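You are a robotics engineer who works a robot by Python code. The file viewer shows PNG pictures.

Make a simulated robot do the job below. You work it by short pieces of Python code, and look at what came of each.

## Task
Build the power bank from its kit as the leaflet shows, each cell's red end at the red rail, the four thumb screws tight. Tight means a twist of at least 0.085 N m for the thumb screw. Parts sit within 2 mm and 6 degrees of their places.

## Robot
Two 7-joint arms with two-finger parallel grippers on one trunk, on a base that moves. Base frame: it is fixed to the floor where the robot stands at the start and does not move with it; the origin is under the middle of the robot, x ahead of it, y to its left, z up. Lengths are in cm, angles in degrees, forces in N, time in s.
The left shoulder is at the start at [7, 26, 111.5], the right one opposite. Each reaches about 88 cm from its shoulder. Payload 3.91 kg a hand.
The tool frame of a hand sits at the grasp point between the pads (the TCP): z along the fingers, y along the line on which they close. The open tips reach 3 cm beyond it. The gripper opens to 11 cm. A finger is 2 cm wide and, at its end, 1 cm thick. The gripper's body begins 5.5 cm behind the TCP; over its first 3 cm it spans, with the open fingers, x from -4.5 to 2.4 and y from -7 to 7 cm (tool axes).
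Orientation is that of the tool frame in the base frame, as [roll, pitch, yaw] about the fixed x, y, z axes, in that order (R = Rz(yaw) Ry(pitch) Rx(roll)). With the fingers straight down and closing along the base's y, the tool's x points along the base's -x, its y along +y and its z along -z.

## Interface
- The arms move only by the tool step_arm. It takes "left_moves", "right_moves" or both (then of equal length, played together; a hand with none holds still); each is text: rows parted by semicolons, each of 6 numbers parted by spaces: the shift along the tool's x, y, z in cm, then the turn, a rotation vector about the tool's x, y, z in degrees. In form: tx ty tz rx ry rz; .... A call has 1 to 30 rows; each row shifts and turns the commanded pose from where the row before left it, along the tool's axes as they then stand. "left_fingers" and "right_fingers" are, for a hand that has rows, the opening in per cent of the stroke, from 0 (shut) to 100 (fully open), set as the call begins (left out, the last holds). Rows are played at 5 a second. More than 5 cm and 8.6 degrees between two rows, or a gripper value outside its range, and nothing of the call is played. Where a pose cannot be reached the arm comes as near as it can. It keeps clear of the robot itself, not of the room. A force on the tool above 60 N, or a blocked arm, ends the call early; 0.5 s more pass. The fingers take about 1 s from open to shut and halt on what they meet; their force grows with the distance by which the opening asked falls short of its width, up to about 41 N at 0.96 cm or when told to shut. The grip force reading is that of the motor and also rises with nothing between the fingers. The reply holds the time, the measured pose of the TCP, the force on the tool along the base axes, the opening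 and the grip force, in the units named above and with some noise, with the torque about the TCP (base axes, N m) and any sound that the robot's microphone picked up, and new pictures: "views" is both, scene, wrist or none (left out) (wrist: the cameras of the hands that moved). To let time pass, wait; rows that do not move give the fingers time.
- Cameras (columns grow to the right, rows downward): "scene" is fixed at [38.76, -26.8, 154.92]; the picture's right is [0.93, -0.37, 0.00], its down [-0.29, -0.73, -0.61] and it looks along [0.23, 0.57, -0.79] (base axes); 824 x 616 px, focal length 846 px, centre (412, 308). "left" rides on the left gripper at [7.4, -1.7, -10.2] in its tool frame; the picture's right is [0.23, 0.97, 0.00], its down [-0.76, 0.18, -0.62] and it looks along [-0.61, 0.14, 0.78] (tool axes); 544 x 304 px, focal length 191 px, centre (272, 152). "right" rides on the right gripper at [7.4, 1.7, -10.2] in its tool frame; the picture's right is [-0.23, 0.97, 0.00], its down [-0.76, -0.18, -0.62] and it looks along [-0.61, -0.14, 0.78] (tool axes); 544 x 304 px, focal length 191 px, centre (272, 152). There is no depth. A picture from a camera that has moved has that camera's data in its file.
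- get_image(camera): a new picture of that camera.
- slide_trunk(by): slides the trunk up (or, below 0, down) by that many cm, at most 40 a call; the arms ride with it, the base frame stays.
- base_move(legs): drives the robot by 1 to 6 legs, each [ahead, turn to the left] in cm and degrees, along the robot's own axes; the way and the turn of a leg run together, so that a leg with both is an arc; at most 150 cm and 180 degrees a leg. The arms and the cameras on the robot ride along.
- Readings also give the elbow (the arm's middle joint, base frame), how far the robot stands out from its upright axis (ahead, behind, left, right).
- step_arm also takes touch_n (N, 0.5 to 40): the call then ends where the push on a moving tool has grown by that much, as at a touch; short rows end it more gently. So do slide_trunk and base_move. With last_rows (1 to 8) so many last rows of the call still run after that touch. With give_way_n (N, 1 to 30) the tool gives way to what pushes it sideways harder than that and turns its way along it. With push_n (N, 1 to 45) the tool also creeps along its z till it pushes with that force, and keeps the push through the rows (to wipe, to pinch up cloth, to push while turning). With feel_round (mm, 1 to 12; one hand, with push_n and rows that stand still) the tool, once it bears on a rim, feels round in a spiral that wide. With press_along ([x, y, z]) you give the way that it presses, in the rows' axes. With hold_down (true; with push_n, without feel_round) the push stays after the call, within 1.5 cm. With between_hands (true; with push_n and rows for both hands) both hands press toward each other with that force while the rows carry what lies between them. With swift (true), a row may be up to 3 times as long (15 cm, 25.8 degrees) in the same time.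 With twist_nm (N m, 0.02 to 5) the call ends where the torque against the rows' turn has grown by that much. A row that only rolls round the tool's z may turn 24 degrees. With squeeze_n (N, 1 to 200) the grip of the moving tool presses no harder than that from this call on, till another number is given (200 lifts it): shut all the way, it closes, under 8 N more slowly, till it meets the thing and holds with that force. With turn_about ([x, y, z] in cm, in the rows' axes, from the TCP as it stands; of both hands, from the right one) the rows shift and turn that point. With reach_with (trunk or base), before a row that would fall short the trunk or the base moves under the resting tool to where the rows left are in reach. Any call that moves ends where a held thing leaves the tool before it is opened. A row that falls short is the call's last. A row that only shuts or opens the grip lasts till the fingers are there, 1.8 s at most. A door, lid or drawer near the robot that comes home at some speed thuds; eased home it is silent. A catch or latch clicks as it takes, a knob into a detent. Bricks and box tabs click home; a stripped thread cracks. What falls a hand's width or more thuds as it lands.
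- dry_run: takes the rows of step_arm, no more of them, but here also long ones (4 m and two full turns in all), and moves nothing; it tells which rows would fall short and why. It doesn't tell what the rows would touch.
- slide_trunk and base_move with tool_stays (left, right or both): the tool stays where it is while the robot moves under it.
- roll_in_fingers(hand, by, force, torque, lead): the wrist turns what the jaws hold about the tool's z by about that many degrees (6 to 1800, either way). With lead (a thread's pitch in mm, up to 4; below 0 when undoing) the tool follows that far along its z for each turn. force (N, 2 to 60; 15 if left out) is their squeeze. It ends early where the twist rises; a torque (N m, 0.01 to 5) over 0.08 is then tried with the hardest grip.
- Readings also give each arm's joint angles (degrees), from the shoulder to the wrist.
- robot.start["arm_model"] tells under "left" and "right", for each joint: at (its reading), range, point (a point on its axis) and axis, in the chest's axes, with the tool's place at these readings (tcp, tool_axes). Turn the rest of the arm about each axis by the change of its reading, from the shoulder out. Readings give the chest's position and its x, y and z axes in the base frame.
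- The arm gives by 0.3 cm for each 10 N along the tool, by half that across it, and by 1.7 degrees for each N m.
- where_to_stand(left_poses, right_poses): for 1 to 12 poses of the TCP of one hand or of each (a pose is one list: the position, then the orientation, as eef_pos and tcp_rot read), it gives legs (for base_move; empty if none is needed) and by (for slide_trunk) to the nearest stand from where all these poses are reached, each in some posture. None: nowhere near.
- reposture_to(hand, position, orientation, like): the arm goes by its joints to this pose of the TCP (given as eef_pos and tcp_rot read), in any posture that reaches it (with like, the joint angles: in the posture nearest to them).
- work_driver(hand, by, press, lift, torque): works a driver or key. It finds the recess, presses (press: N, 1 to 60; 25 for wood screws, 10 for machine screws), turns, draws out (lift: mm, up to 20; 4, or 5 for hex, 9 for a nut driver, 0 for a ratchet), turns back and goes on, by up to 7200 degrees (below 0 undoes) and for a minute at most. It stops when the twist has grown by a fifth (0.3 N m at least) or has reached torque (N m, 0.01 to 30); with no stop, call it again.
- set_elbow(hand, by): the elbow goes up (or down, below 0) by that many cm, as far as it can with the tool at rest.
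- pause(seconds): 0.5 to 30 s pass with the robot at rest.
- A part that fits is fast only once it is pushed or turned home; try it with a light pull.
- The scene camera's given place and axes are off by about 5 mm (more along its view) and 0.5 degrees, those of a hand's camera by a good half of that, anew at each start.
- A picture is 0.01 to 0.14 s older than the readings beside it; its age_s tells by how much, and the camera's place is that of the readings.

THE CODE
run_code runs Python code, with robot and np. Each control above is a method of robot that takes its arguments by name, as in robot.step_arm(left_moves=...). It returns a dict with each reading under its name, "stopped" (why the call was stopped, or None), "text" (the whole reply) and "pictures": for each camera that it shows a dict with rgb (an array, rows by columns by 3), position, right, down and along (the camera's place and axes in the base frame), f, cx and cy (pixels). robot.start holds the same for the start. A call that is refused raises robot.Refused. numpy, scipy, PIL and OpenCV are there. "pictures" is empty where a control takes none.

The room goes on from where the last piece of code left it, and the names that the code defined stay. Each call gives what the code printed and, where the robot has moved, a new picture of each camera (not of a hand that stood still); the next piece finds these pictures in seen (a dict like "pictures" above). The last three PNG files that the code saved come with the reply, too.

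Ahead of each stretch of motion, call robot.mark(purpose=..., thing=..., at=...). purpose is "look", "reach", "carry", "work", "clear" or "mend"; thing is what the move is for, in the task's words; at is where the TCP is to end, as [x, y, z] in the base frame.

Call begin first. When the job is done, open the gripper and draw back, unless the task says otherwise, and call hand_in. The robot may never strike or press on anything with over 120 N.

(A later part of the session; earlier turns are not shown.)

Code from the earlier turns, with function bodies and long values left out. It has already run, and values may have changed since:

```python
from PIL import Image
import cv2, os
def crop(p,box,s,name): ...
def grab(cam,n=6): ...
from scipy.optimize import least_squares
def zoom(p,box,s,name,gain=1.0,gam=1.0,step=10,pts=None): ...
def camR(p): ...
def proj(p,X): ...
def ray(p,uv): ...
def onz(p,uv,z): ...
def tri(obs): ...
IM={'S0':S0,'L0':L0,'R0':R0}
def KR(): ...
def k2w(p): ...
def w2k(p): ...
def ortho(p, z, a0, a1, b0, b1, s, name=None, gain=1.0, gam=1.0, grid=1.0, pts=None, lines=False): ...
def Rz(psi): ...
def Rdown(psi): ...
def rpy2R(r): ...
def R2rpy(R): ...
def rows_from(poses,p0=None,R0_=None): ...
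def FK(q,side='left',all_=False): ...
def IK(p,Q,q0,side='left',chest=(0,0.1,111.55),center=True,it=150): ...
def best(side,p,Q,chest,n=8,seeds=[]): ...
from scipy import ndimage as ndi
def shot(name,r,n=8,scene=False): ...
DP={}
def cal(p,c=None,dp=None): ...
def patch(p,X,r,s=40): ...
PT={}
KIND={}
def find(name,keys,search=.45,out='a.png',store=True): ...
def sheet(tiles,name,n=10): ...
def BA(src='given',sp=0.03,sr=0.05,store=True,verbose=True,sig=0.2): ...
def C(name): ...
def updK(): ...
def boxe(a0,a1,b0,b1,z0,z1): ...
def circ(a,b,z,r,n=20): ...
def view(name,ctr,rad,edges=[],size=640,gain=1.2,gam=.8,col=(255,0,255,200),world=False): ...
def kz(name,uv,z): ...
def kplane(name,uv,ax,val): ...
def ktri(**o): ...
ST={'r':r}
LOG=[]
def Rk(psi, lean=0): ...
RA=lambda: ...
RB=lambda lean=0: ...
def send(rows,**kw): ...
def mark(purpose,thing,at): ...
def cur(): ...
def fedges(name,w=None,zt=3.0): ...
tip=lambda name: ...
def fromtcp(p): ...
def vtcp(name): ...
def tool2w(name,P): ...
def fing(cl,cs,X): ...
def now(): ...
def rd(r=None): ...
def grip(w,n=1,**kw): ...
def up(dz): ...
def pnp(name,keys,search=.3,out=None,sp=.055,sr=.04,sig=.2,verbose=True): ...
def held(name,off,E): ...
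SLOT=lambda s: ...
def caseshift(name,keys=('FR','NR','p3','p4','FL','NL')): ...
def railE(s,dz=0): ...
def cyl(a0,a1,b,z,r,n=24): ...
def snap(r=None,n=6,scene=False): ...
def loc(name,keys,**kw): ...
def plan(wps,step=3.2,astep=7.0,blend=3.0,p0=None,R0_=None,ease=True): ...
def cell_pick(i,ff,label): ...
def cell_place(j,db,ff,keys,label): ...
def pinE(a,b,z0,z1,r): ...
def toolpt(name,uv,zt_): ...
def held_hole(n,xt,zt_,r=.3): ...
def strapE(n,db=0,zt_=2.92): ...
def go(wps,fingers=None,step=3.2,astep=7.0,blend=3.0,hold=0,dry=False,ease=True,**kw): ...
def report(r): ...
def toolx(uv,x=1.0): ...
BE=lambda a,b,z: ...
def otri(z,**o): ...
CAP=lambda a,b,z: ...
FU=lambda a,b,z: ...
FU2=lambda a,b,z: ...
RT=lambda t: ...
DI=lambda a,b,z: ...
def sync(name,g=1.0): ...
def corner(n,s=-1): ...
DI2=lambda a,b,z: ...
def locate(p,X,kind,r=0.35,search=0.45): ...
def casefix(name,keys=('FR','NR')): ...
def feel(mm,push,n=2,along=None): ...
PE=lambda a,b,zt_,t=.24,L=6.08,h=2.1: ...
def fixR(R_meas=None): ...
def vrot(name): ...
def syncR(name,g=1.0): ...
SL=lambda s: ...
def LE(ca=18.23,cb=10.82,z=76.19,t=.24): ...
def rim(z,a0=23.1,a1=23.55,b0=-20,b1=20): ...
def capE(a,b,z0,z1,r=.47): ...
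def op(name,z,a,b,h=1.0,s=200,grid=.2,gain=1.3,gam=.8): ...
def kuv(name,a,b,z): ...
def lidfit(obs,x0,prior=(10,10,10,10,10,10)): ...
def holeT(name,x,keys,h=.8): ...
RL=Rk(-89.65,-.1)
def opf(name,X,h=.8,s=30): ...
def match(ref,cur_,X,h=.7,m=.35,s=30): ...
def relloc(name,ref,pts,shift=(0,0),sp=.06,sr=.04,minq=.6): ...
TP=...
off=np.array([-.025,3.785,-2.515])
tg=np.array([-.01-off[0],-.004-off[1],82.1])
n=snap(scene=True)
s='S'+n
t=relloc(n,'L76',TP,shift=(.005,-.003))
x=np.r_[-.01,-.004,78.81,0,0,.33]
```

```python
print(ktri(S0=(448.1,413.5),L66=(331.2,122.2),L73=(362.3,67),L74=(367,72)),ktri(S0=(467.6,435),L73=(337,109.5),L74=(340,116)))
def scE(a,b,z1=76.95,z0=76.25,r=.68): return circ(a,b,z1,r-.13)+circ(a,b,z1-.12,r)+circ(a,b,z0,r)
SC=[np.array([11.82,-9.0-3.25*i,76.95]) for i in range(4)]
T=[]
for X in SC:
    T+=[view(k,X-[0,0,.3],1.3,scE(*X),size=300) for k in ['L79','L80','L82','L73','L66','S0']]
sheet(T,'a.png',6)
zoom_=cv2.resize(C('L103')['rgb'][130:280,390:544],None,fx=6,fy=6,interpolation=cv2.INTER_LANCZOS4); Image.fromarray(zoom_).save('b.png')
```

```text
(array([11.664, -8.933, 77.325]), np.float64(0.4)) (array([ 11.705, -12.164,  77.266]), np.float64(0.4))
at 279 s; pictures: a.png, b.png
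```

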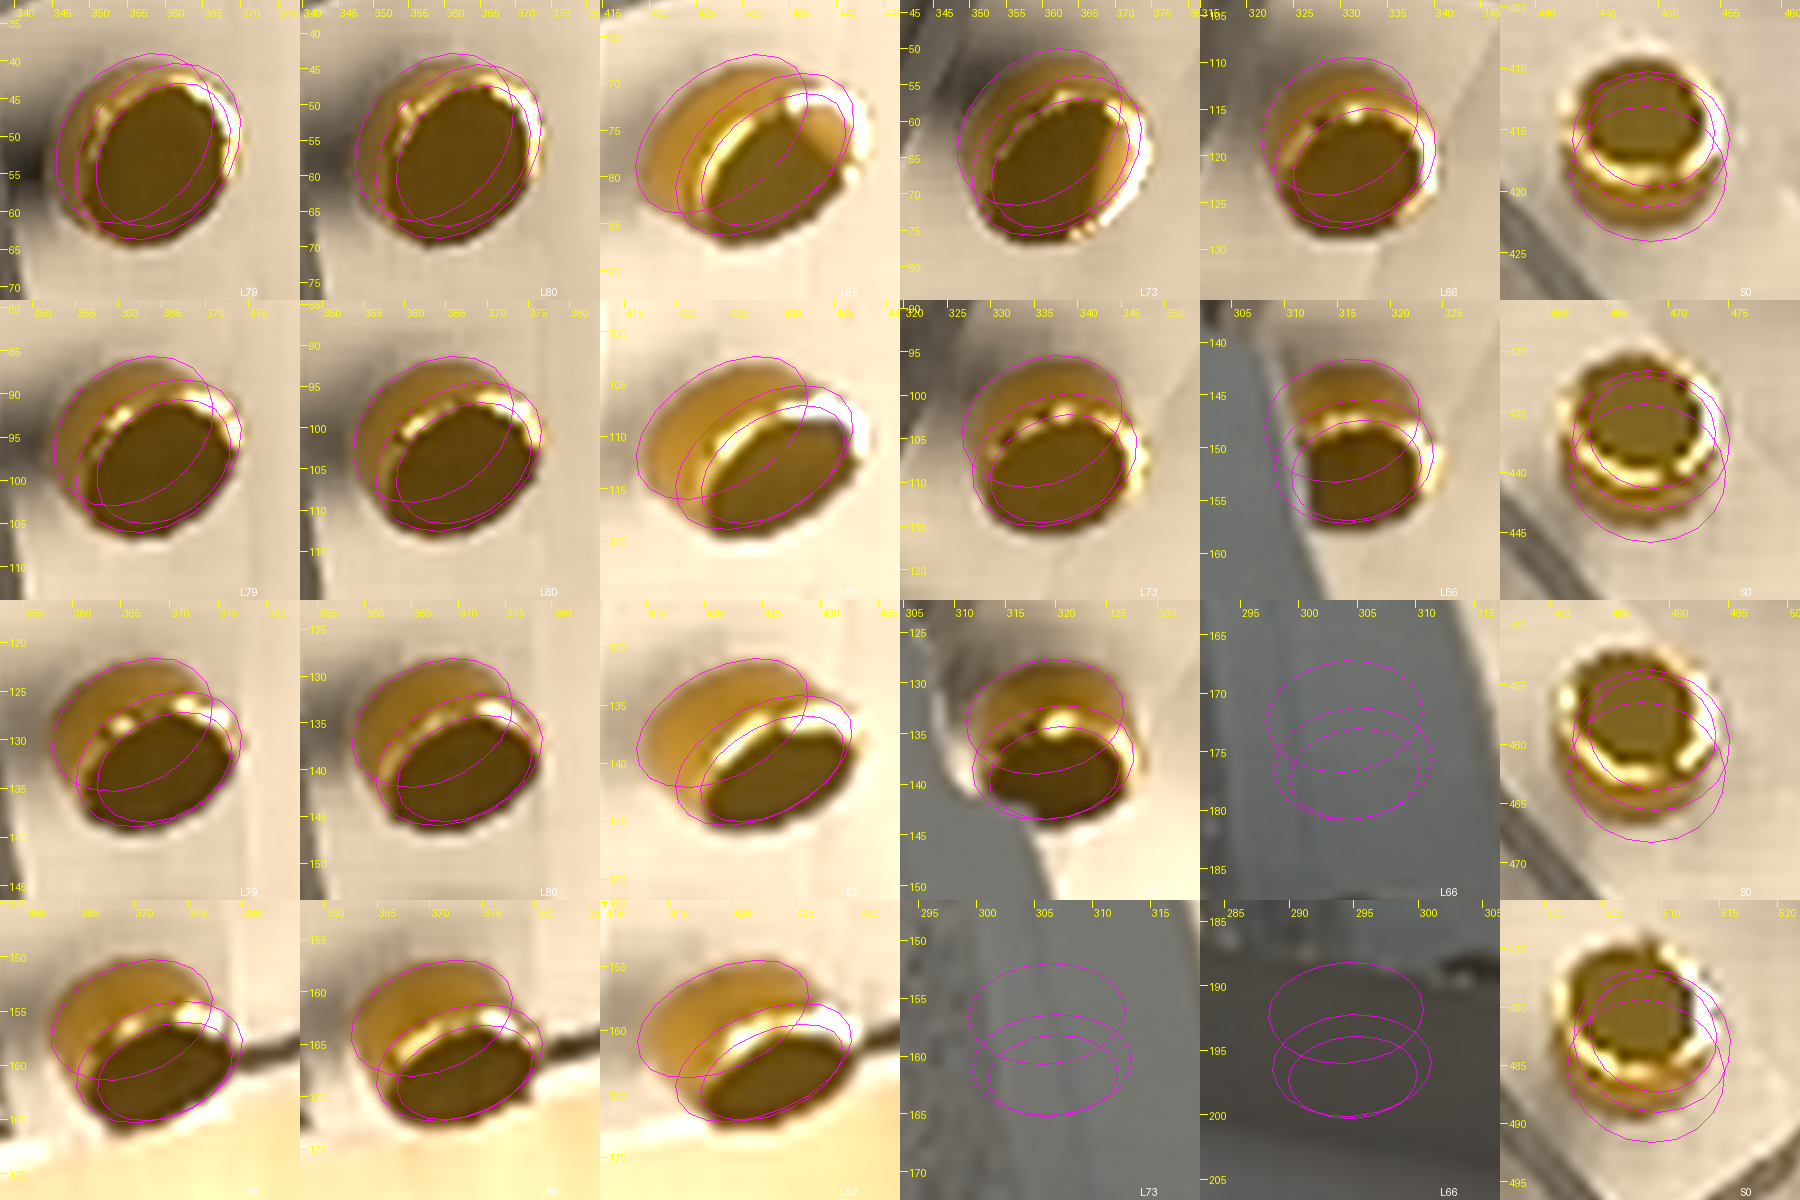

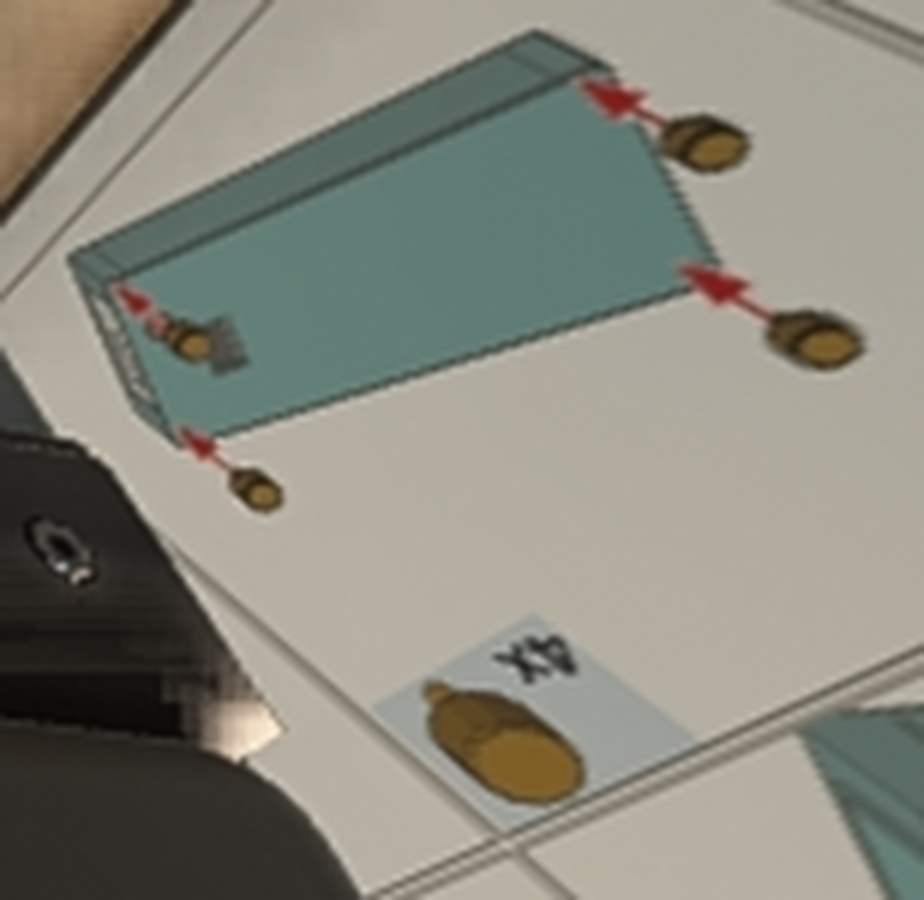

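```python
SC=[np.array([11.69,-8.95-3.2*i,77.28]) for i in range(4)]
ST['p']=k2w([.04,-3.82,81.82])
mark('clear','lid',(0.04,-3.82,83.4))
p=cur()
go([((p[0],p[1],83.4),RL)],step=1.0,ease=False)
mark('reach','thumb screw',SC[0]+[0,0,2.57])
go([((2,-4.7,83.7),RA()),((SC[0][0],SC[0][1],83.0),RA()),((SC[0][0],SC[0][1],80.9),RA())],fingers=2.3,blend=2.0,hold=1)
n=snap(scene=True); s='S'+n
Image.fromarray(C(n)['rgb']).resize((1088,608),Image.LANCZOS).save('a.png')
ortho(C(s),78.81,-6,6,-10,10,70,'b.png',gain=1.25,gam=.8)
```

```text
t 279.7 kit [ 0.12 -3.81 83.41] aim [ 0.04 -3.82 83.4 ] drot [ 0.2 -0.2 -0. ] F [-0.7 -0.4 -0.4] T [ 0.01 -0.    0.  ] w 8.77 g 0.1 | None []
t 282.0 kit [11.57 -9.   80.8 ] aim [11.69 -8.95 80.9 ] drot [ 0.2 -0.  -0.3] F [-0.9  0.4  0. ] T [-0.02  0.01 -0.04] w 2.21 g 0.1 | None []
at 282 s; pictures: scene, left, a.png, b.png
```

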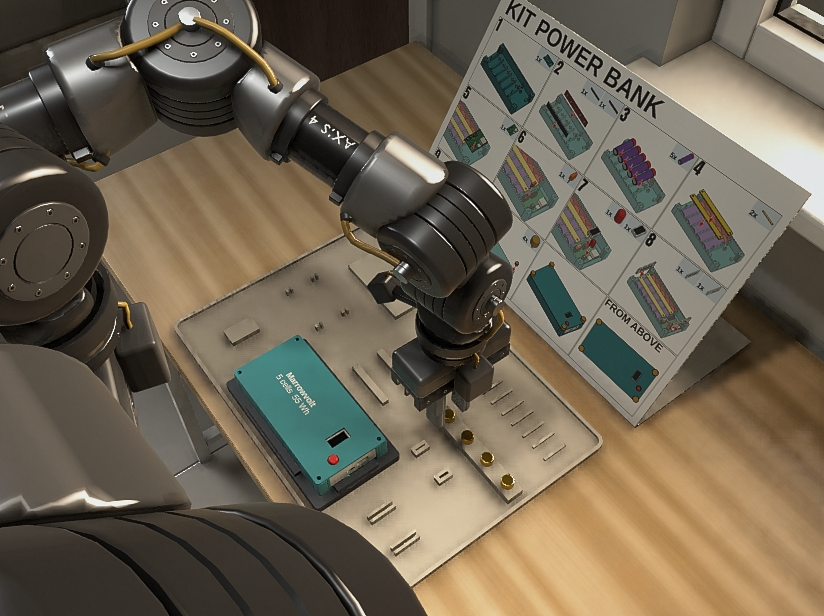

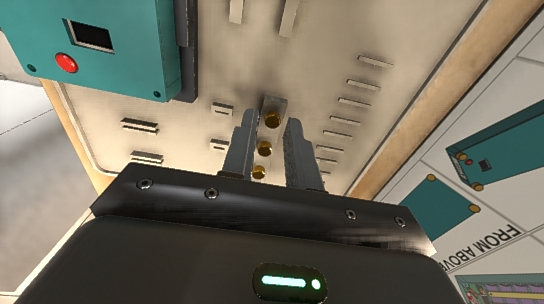

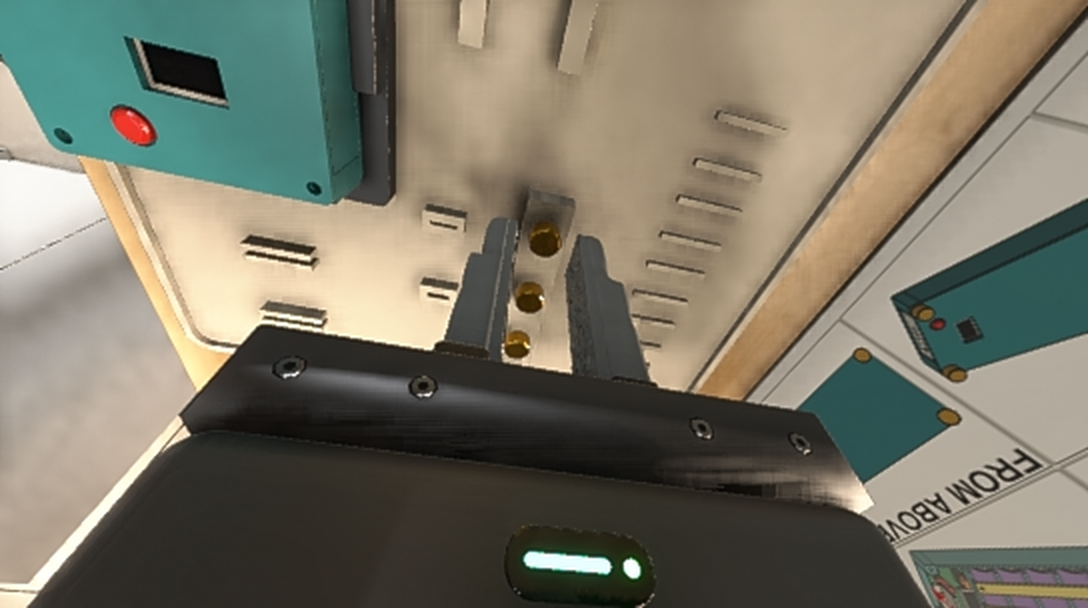

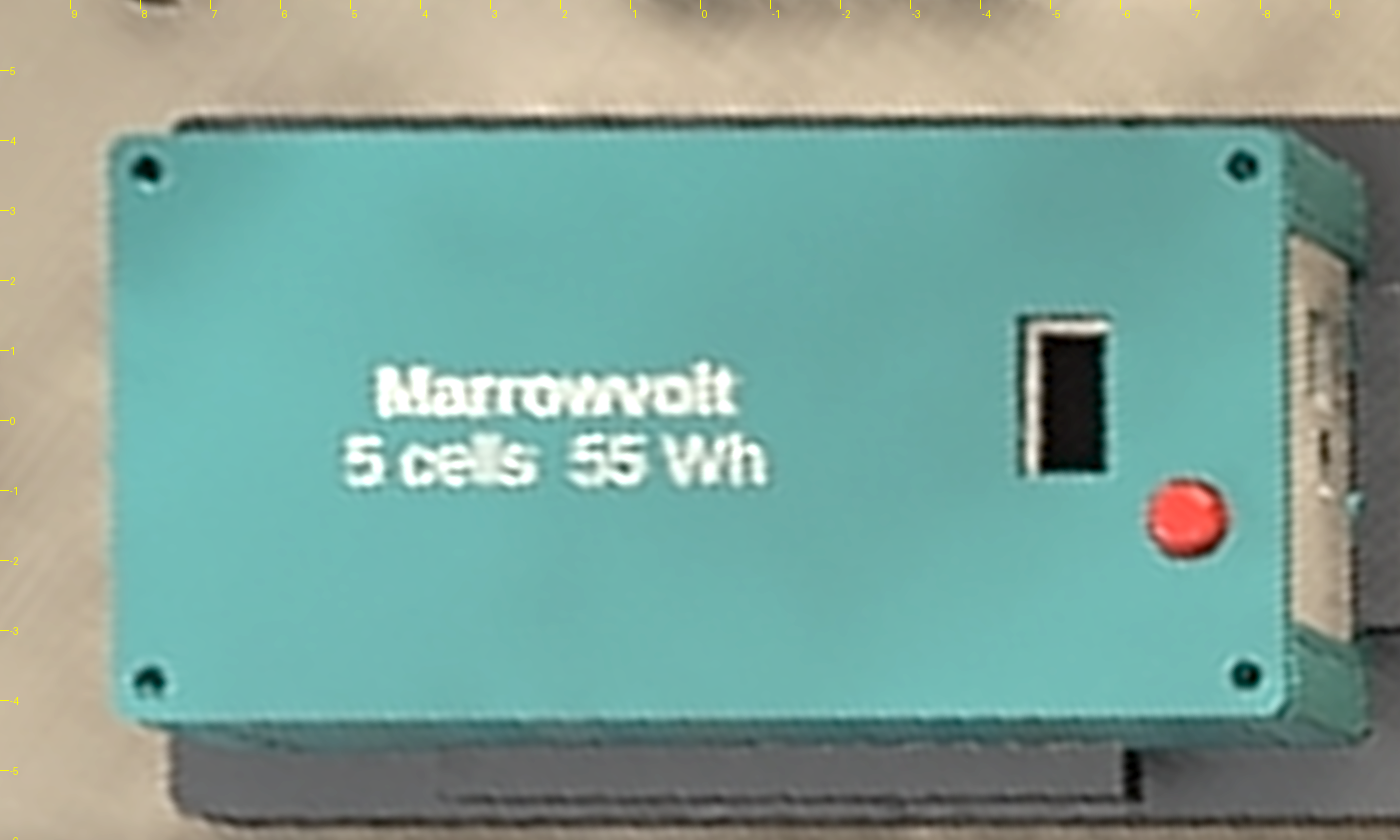

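```python
for X in [(3.7,-8.4,76.9),(-3.7,-8.4,76.9),(1,-8.2,77.2),(-4.19,6,77.0),(-4.19,-7.5,77.0)]:
    print(X,match('SL97',s,X,h=.45,m=.2,s=40))
for k in ['FR','NR','FL','NL']:
    X=PT[k]+[0,0,.22]; uv,Y,_=locate(C(s),X,'dark',.35,.15); uv0,Y0,_=locate(C('SL97'),PT[k],'dark',.35,.15); print(k,w2k(Y).round(3),w2k(Y0).round(3),(w2k(Y)-w2k(Y0)).round(3))
TP2=[(7.77,-2.9,76.05),(11.2,-2.9,76.05),(16.9,-3,75.4),(19.9,-3,75.4),(16.9,-4.8,75.4),(16.9,-6.4,75.4),(19.9,-6.4,75.4),(16.9,-9.5,75.4),(19.9,-9.5,75.4),(0,-13.15,75.8),(1.5,-13.15,75.8)]
for ref in ['L66','L67','L79','L80']:
    try:
        d=caseshift('S'+ref,('NR',))['NR']; relloc(n,ref,TP2,shift=d)
    except Exception as e: print(ref,e)
relloc(n,'L67',TP2,shift=caseshift('SL67',('NR',))['NR'])
CB=boxe(-4.19,4.19,-8.39,8.39,76.3,78.59)
T=[view(n,(4.19,-8.39,78.3),1.6,size=450,gain=1.5),view(n,(4.19,-4,78.3),1.6,size=450,gain=1.5),view(n,(4.19,-8.39,78.3),1.6,CB+circ(3.68,-7.82,78.81,.235),size=450,gain=1.5),view(s,(-4.19,7.5,78.3),1.6,size=450,gain=1.5)]
T+=[view(n,X-[0,0,.3],1.3,scE(*X,z0=76.47),size=450,gain=1.5) for X in SC[:3]]+[view(s,SC[0]-[0,0,.3],1.3,scE(*SC[0],z0=76.47),size=450)]
sheet(T,'a.png',4)
```

```text
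(3.7, -8.4, 76.9) (array([-0.003,  0.009]), np.float32(0.8938105))
(-3.7, -8.4, 76.9) (array([-0.003, -0.005]), np.float32(0.95602345))
(1, -8.2, 77.2) (array([-0.021,  0.019]), np.float32(0.8766985))
(-4.19, 6, 77.0) None
(-4.19, -7.5, 77.0) None
FR [ 3.63  -7.749 78.808] [ 3.681 -7.819 78.588] [-0.051  0.07   0.22 ]
NR [-3.653 -7.81  78.81 ] [-3.608 -7.861 78.59 ] [-0.045  0.051  0.22 ]
FL [ 3.583  7.898 78.809] [ 3.583  7.859 78.589] [-0.     0.039  0.22 ]
NL [-3.701  7.849 78.806] [-3.689  7.808 78.586] [-0.012  0.041  0.22 ]
L110 ref L66 n 8 vtcp [11.621 -8.95  80.81 ] res [[-1.0, 0.3], [-0.1, -0.1], [2.7, 0.3], [-0.1, -0.1], [0.1, -0.0], [0.5, 0.0], [-0.0, -0.1], [-0.1, -0.2]] [0.89, 0.85, 0.73, 0.83, 0.83, 0.83, 0.9, 0.94]
L110 ref L67 n 9 vtcp [11.591 -8.893 80.878] res [[-0.9, 0.8], [-0.1, 0.1], [1.0, 0.1], [0.1, 0.1], [0.1, -0.0], [0.8, -0.0], [0.1, -0.1], [-0.3, -0.3], [-3.2, -0.6]] [0.89, 0.79, 0.69, 0.76, 0.84, 0.87, 0.89, 0.95, 0.72]
L110 ref L79 n 1 vtcp [11.608 -8.968 80.783] res [[-0.0, 0.0]] [0.87]
L110 ref L80 n 1 vtcp [11.628 -8.956 80.786] res [[-0.0, 0.0]] [0.89]
L110 ref L67 n 9 vtcp [11.591 -8.893 80.878] res [[-0.9, 0.8], [-0.1, 0.1], [1.0, 0.1], [0.1, 0.1], [0.1, -0.0], [0.8, -0.0], [0.1, -0.1], [-0.3, -0.3], [-3.2, -0.6]] [0.89, 0.79, 0.69, 0.76, 0.84, 0.87, 0.89, 0.95, 0.72]
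at 282 s; pictures: a.png
```

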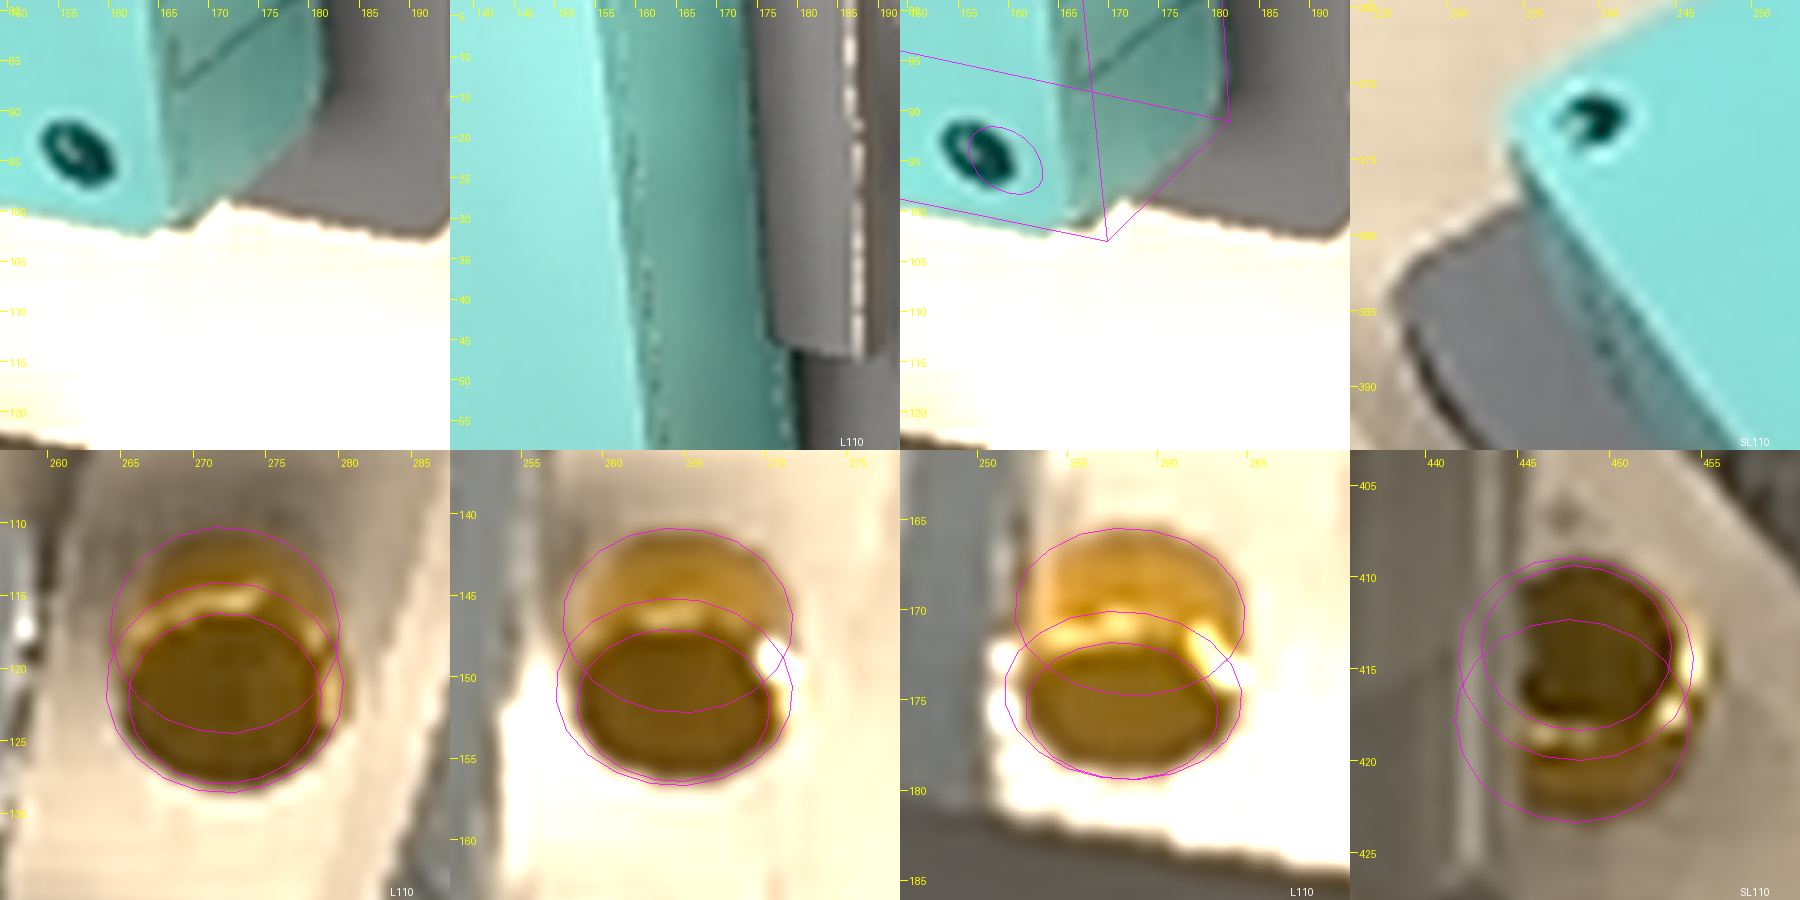

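```python
zl=78.83
def lidholes(sn,keys=('FR','NR','FL','NL')):
    for k in keys:
        X=PT.get('h'+k,PT[k]+[0,0,zl-78.59]); uv,Y,_=locate(C(sn),X,'dark',.35,.15); PT['h'+k]=Y; KIND['h'+k]=('dark',.35); print(k,w2k(Y).round(3),end=' ')
    print()
lidholes(s)
print(loc(n,['hFR','hNR'],out='c.png'),vrot(n))
T=[view(n,X-[0,0,.3],1.1,scE(*X,z0=76.47,r=.65),size=450,gain=1.5) for X in SC[:3]]
sheet(T,'a.png',3)
```

```text
FR [ 3.624 -7.759 78.828] NR [-3.657 -7.82  78.83 ] FL [ 3.577  7.884 78.829] NL [-3.705  7.836 78.826] 
L110 dp [-0.007  0.028  0.014 -0.     0.011  0.01 ] vtcp [11.628 -8.908 80.791] aim [11.69 -8.95 80.9 ] {}
[11.628 -8.908 80.791] [ 0.2   0.05 -0.17]
at 282 s; pictures: c.png, a.png
```

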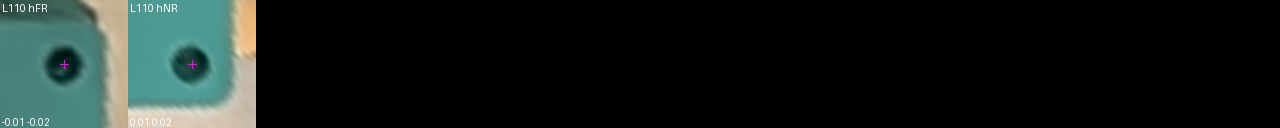

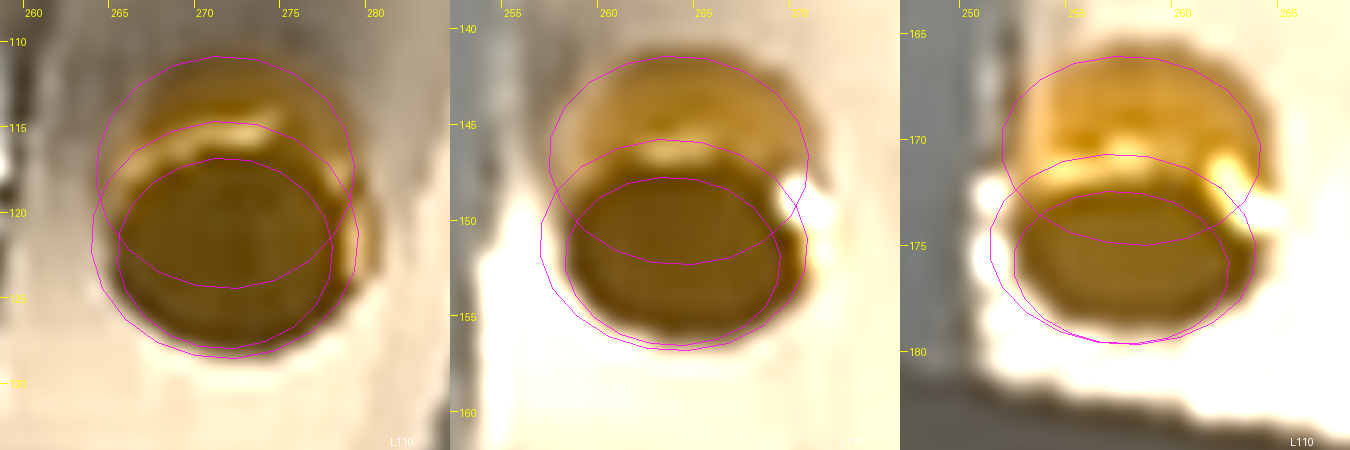

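```python
sync(n,.8); syncR(n,.5)
SC=[np.array([11.75,-8.925-3.2*i,77.27]) for i in range(4)]
go([((SC[0][0],SC[0][1],79.82),RA())],step=.45,hold=1)
n=snap(scene=True); s='S'+n
print(loc(n,['hFR','hNR']),vrot(n))
t=w2k(vtcp(n)[0])
T=[view(n,SC[0]-[0,0,.3],1.3,scE(*SC[0],z0=76.47,r=.66),size=500,gain=1.5),view(n,SC[0]-[0,0,.3],1.3,scE(t[0],t[1],77.27,z0=76.47,r=.66),size=500,gain=1.5),view(n,SC[1]-[0,0,.3],1.3,scE(*SC[1],z0=76.47,r=.66),size=500,gain=1.5)]
sheet(T,'a.png',3)
```

```text
t 283.2 kit [11.8  -8.94 79.96] aim [11.75 -8.93 79.82] drot [ 0.2 -0.  -0.3] F [ 0.7  0.2 -0.8] T [ 0.04 -0.   -0.01] w 2.21 g 0.0 | None []
L111 dp [ 0.003 -0.    -0.02  -0.     0.004  0.015] vtcp [11.782 -8.885 79.887] aim [11.75  -8.925 79.82 ] {}
[11.782 -8.885 79.887] [ 0.2   0.01 -0.15]
at 283 s; pictures: scene, left, a.png
```

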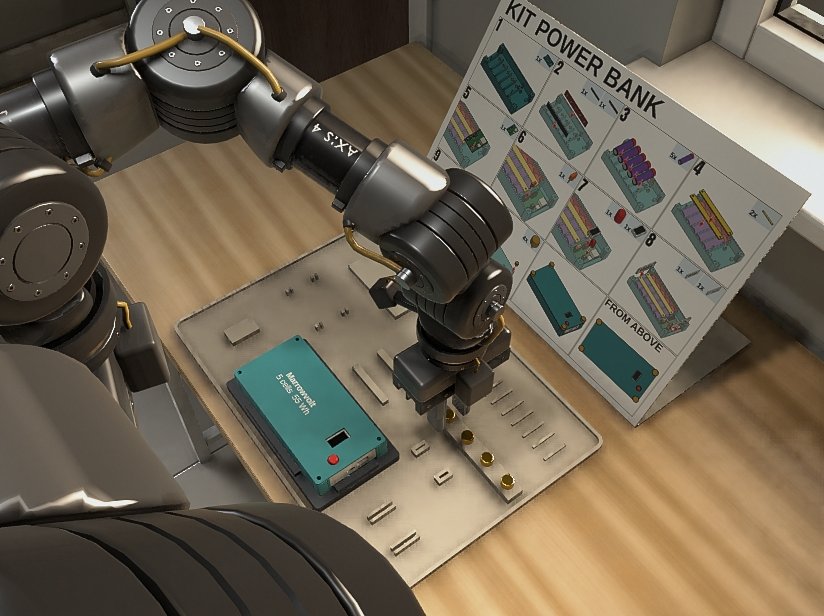

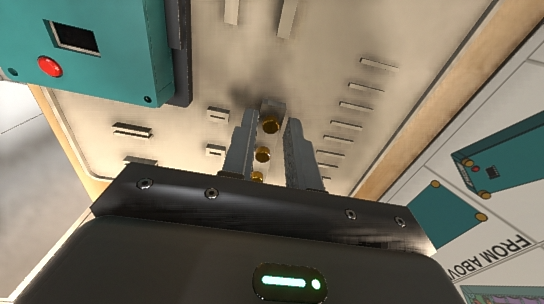

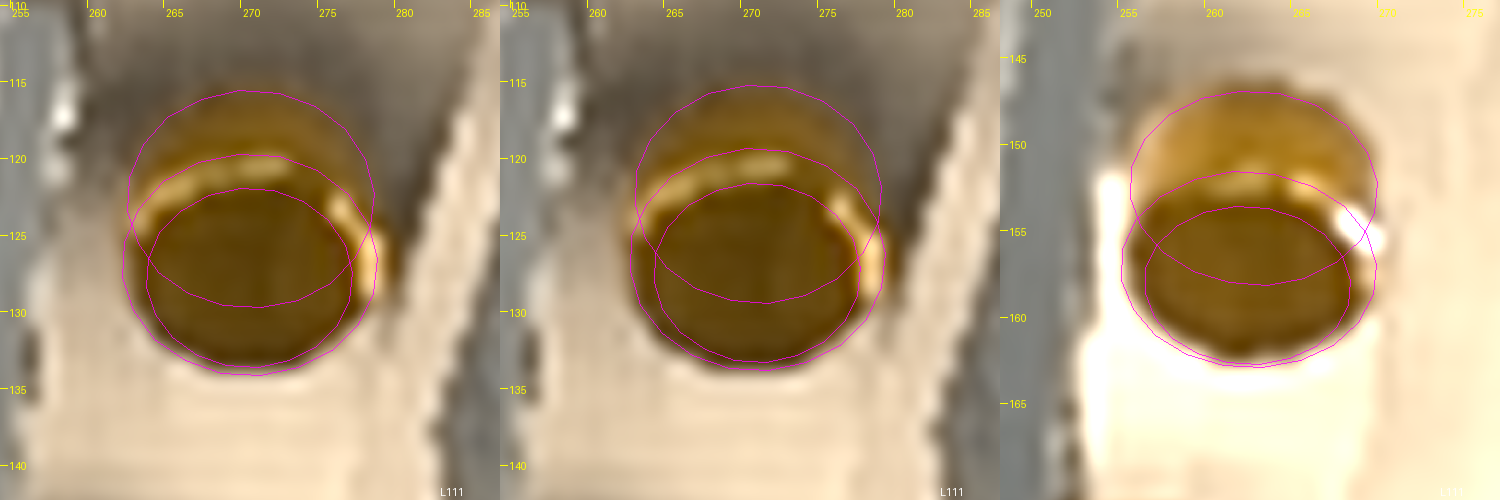

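```python
sync(n,.7)
grip(0,n=1,squeeze_n=200)
p=cur(); H=w2k(PT['hFR'])+[.02,-.025,0]
mark('carry','thumb screw',(H[0],H[1],82.6))
go([((p[0],p[1],84.6),RA()),((H[0],H[1],84.6),RA()),((H[0],H[1],83.65),RA())],blend=1.3,step=2.2,hold=1)
n=snap(scene=True); s='S'+n
print(loc(n,['hNR'],out='c.png'),vrot(n))
t=w2k(vtcp(n)[0])
def heldS(t,dz=-2.62,L=.8): return scE(t[0],t[1],t[2]+dz,z0=t[2]+dz-.8,r=.66)+circ(t[0],t[1],t[2]+dz-.8-L,.2)
T=[view(k,H+[0,0,.9],1.8,e,size=450,gain=1.4) for k in (n,s) for e in ([],heldS(t)+circ(*w2k(PT['hFR']),.235))]
sheet(T,'a.png',4)
```

```text
t 284.0 kit [11.83 -8.94 79.91] aim [11.77 -8.9  79.87] drot [ 0.2 -0.  -0.3] F [-0.8 -0.1  0.6] T [-0.02 -0.   -0.01] w 1.2 g 40.8 | None ['left_mean force: [-0.05, 0.15, -0.06]']
t 286.7 kit [ 3.63 -8.03 83.7 ] aim [ 3.64 -7.78 83.65] drot [ 0.2 -0.  -0.3] F [-0.1 -0.5  0. ] T [-0.03 -0.    0.02] w 1.2 g 40.7 | None []
L112 dp [-0.054  0.091 -0.04   0.016  0.006 -0.007] vtcp [ 3.628 -7.856 83.591] aim [ 3.644 -7.784 83.65 ] {}
[ 3.628 -7.856 83.591] [ 0.21 -0.02 -0.17]
at 287 s; pictures: scene, left, c.png, a.png
```

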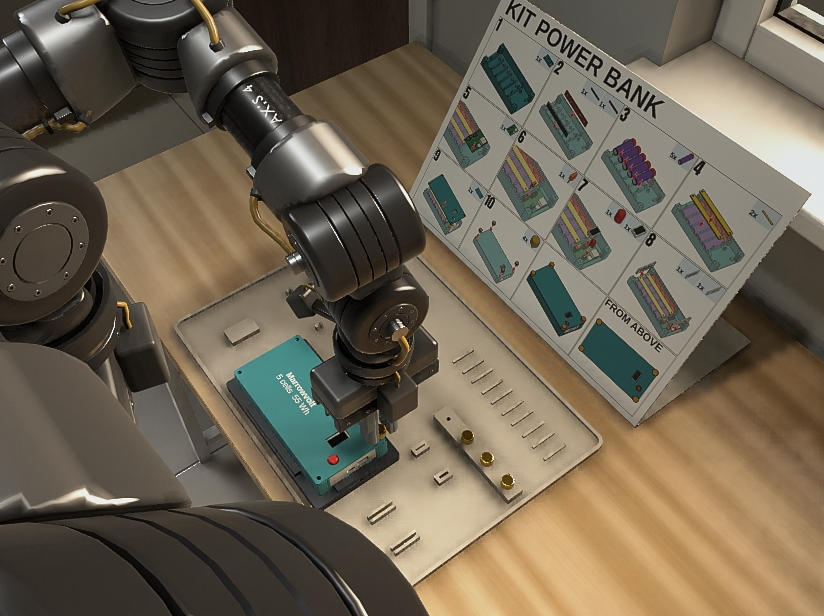

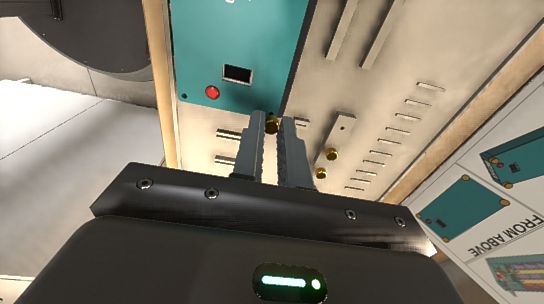

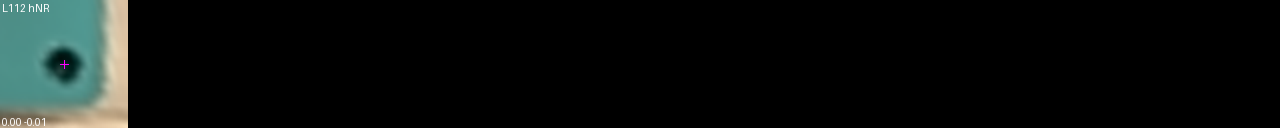

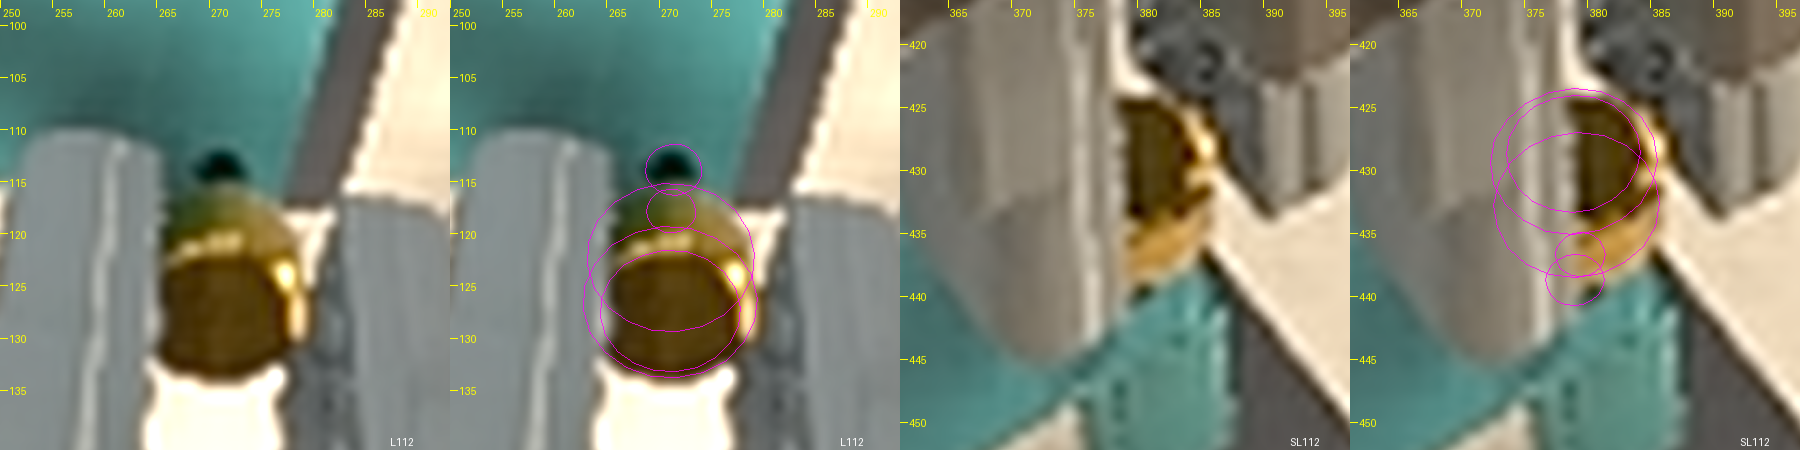

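```python
def fuse(name,keys,refs,sp=.06,sr=.04,minq=.8,verbose=True):
    # refs: list of (ref picture, points, shift)
    DP.pop(name,None); base=fromtcp(IM[name])
    for it in range(3):
        O=[]
        for k in keys:
            uv,Y,_=locate(C(name),PT[k],*KIND[k],search=.25 if it==0 else .08); O.append((w2k(PT[k]),uv,.15))
        for ref,pts,sh in refs:
            for X in pts:
                uv=proj(C(name),k2w(X))[0]
                if not(12<uv[0]<532 and 12<uv[1]<200): continue
                m=match(ref,name,X)
                if m and m[1]>minq: O.append((np.array(X)+[*sh,0],proj(C(name),k2w(np.array(X)+[*m[0],0]))[0],.3))
        Xs=k2w(np.array([o[0] for o in O])); uv=np.array([o[1] for o in O]); sg=np.repeat([o[2] for o in O],2)
        def res(d):
            e=(proj(cal(base,None,d),Xs)-uv).ravel(); return np.r_[e/sg/np.sqrt(np.sqrt(1+(e/(2*sg))**2)),d/[sp,sp,sp,sr,sr,sr]]
        DP[name]=least_squares(res,np.zeros(6)).x
    t=w2k(vtcp(name)[0])
    if verbose: print(name,'n',len(O),'vtcp',t,'aim',cur(),'rot',vrot(name),'res',(proj(C(name),Xs)-uv).round(1).tolist())
    return t
REF=[('L76',TP,(.005,-.003))]
t=fuse(n,['hNR'],REF)
t=fuse(n,['hNR'],[('L110',TP2+[(7.5,-9.7,75.8),(11.7,-7.5,76.47)],(0,0))])
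t=fuse(n,['hNR'],REF+[('L110',TP2,(0,0))])
T=[view(k,H+[0,0,.9],1.8,heldS(t)+circ(*w2k(PT['hFR']),.235),size=600,gain=1.4) for k in (n,s)]
sheet(T,'a.png',2)
```

```text
L112 n 6 vtcp [ 3.653 -7.81  83.662] aim [ 3.644 -7.784 83.65 ] rot [ 0.22 -0.03 -0.16] res [[-0.0, -0.0], [-0.1, -0.5], [0.0, -0.6], [-0.0, 0.3], [0.2, 0.4], [-0.0, 0.0]]
L112 n 10 vtcp [ 3.639 -7.82  83.624] aim [ 3.644 -7.784 83.65 ] rot [ 0.22 -0.01 -0.14] res [[0.0, 0.1], [0.9, 0.2], [-0.1, -0.1], [-0.1, -0.1], [-0.1, -0.3], [0.6, 0.1], [-0.1, -0.2], [0.7, -0.0], [-1.1, -0.2], [-0.4, -0.2]]
L112 n 15 vtcp [ 3.653 -7.808 83.649] aim [ 3.644 -7.784 83.65 ] rot [ 0.22 -0.01 -0.15] res [[-0.0, 0.1], [0.0, -0.6], [0.1, -0.6], [0.1, 0.4], [0.2, 0.5], [0.1, 0.1], [0.6, 0.2], [-0.5, -0.1], [-0.4, -0.1], [-0.4, -0.3], [0.3, 0.0], [-0.4, -0.3], [0.5, -0.1], [-1.2, -0.3], [1.4, 0.3]]
at 287 s; pictures: a.png
```

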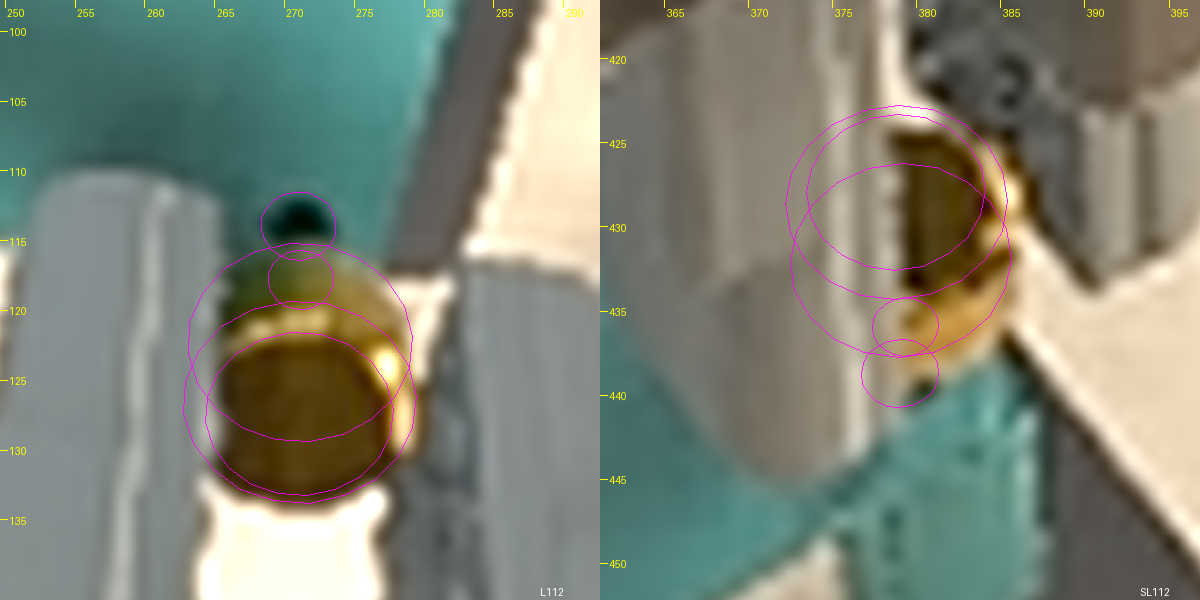

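```python
Xh,e=ktri(**{n:(271.1,127.8),s:(379.3,429.0)}); print(Xh,e,Xh-t, w2k(PT['hFR']))
T=[view(k,H+[0,0,1.6],1.3,scE(*Xh,z0=Xh[2]-.8,r=.66),size=600,gain=1.4) for k in (n,s)]
sheet(T,'a.png',2)
```

```text
[ 3.666 -7.889 80.923] 0.1 [ 0.013 -0.081 -2.726] [ 3.624 -7.759 78.828]
at 287 s; pictures: a.png
```

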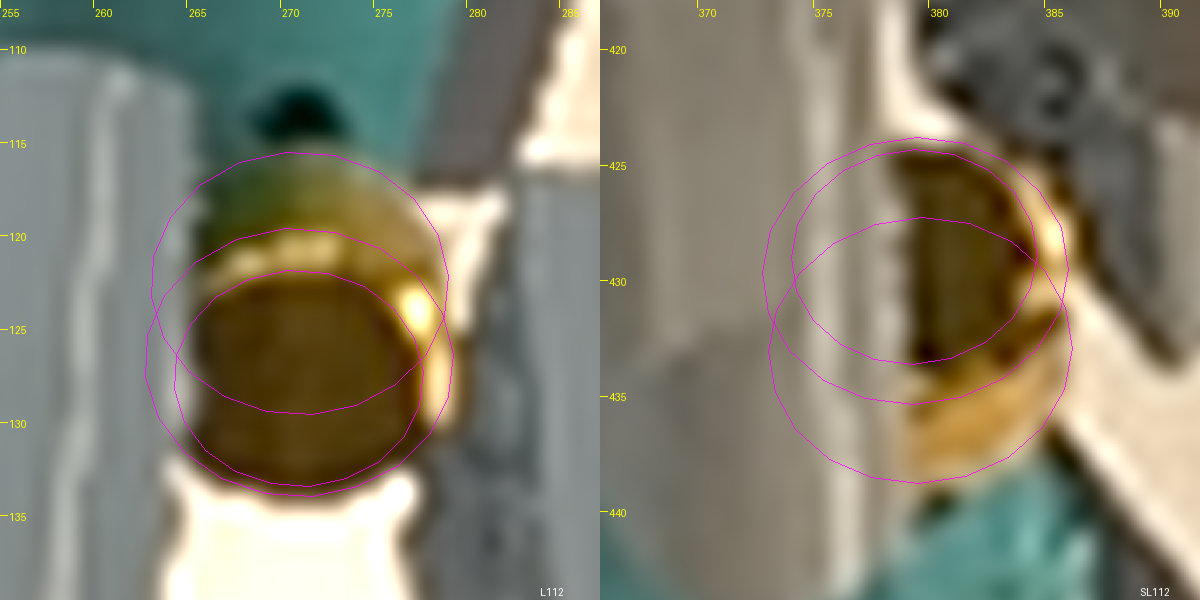

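```python
offS=Xh-t
ST['p']=k2w(t)
tgt=np.array([3.65,-7.79]); tg=np.r_[tgt-offS[:2],83.55]
go([(tg,RA()),((tg[0],tg[1],82.3),RA())],step=.12,ease=False,touch_n=3,blend=.02)
n=snap(scene=True); s='S'+n
t=fuse(n,['hNR'],REF+[('L112',TP+TP2,(0,0))])
Xh=t+offS; print(Xh)
T=[view(k,H+[0,0,1.2],1.5,scE(*Xh,z0=Xh[2]-.8,r=.66),size=600,gain=1.4) for k in (n,s)]
sheet(T,'a.png',2)
```

```text
t 289.4 kit [ 3.66 -7.75 82.85] aim [ 3.64 -7.71 82.3 ] drot [ 0.2 -0.  -0.3] F [ 0.3  0.8 -1.1] T [0.02 0.03 0.01] w 1.2 g 41.1 | TOUCH stopped in row 11  []
L113 n 21 vtcp [ 3.638 -7.692 82.842] aim [ 3.637 -7.709 82.848] rot [ 0.22 -0.01 -0.25] res [[-0.1, -0.1], [0.1, -0.3], [0.3, -0.2], [-0.0, 0.3], [0.2, 0.4], [0.0, 0.1], [0.1, 0.3], [0.1, 0.4], [-0.1, -0.1], [0.0, -0.0], [-0.0, -0.1], [0.1, 0.3], [0.1, 0.4], [-0.1, -0.1], [0.0, -0.0], [-0.0, -0.1], [-1.8, -0.5], [0.3, -0.1], [-0.6, -0.3], [-0.1, -0.1], [0.1, -0.1]]
[ 3.651 -7.773 80.116]
at 289 s; pictures: scene, left, a.png
```

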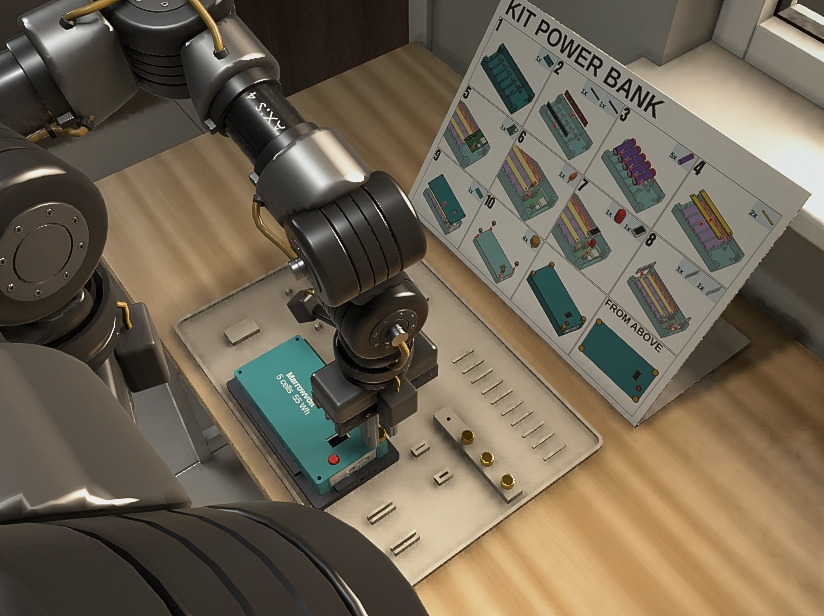

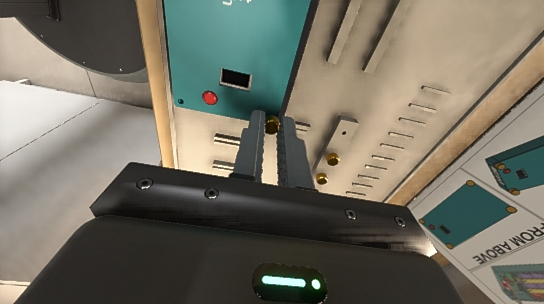

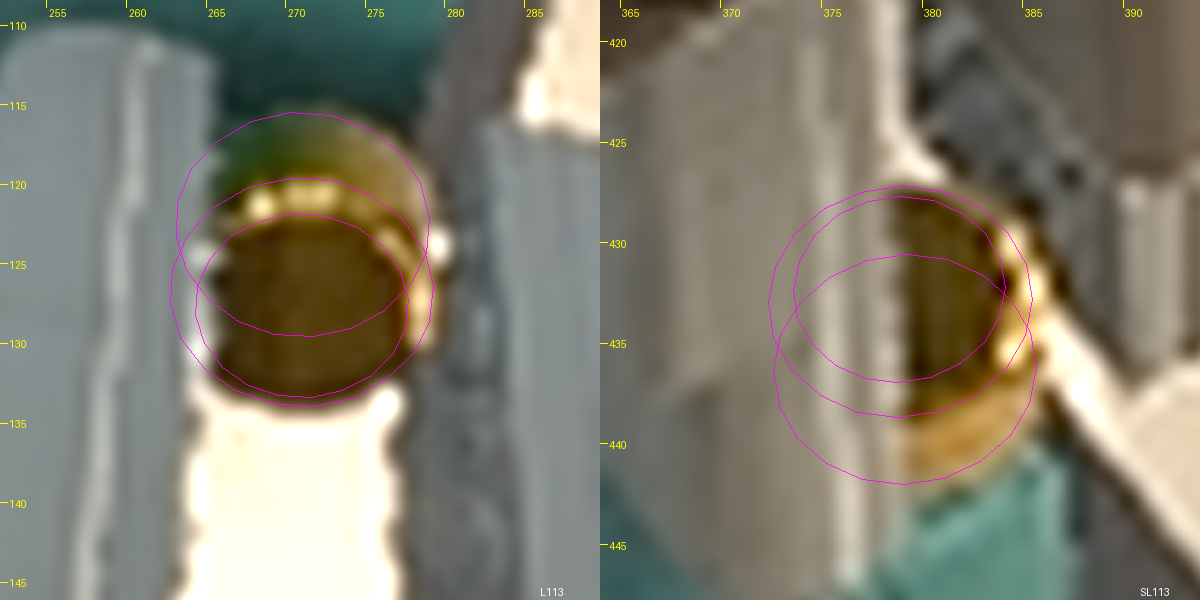

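```python
def roll(by,lead,force=15,torque=.12):
    r=robot.roll_in_fingers(hand='left',by=by,force=force,torque=torque,lead=lead); ST['r']=r; LOG.append(r); report(r)
    return r
mark('work','thumb screw',(t[0],t[1],82.36))
p=cur()
go([(p-[0,0,.12],RA())],step=.12,ease=False)
r=roll(360,.7)
print(r['text'].split('\n')[-3:], r['left_tcp_rot'], r['left_joint angles'])
n=snap(scene=True); s='S'+n
Image.fromarray(C(n)['rgb']).resize((1088,608),Image.LANCZOS).save('b.png')
T=[view(k,H+[0,0,1.2],1.5,scE(*Xh,z0=Xh[2]-.8,r=.66),size=600,gain=1.4) for k in (n,s)]
sheet(T,'a.png',2)
```

```text
t 289.9 kit [ 3.67 -7.75 82.85] aim [ 3.64 -7.71 82.73] drot [ 0.2 -0.  -0.3] F [ 0.4 -0.2  2.5] T [0.02 0.05 0.  ] w 1.21 g 40.9 | None []
t 307.0 kit [ 3.64 -7.89 82.68] aim [ 3.64 -7.71 82.73] drot [ -0.3   0.6 179.7] F [-0.3  0.5 -0.4] T [ 0.   -0.02 -0.01] w 2.1 g 0.0 | None ['left_mean force: [0.03, -0.2, 0.15]', 'fingers rolled: 360.0', 'strokes: 3']
['chest axes: [[1.0, 0.0, -0.0002], [0.0, 1.0, -0.0001], [0.0002, 0.0001, 1.0]]', 'fingers rolled: 360.0', 'strokes: 3'] [-179.8, -0.4, -75.9] [102.6, 17.7, -115.5, 101.0, -66.2, 7.5, -83.6]
at 308 s; pictures: scene, left, b.png, a.png
```

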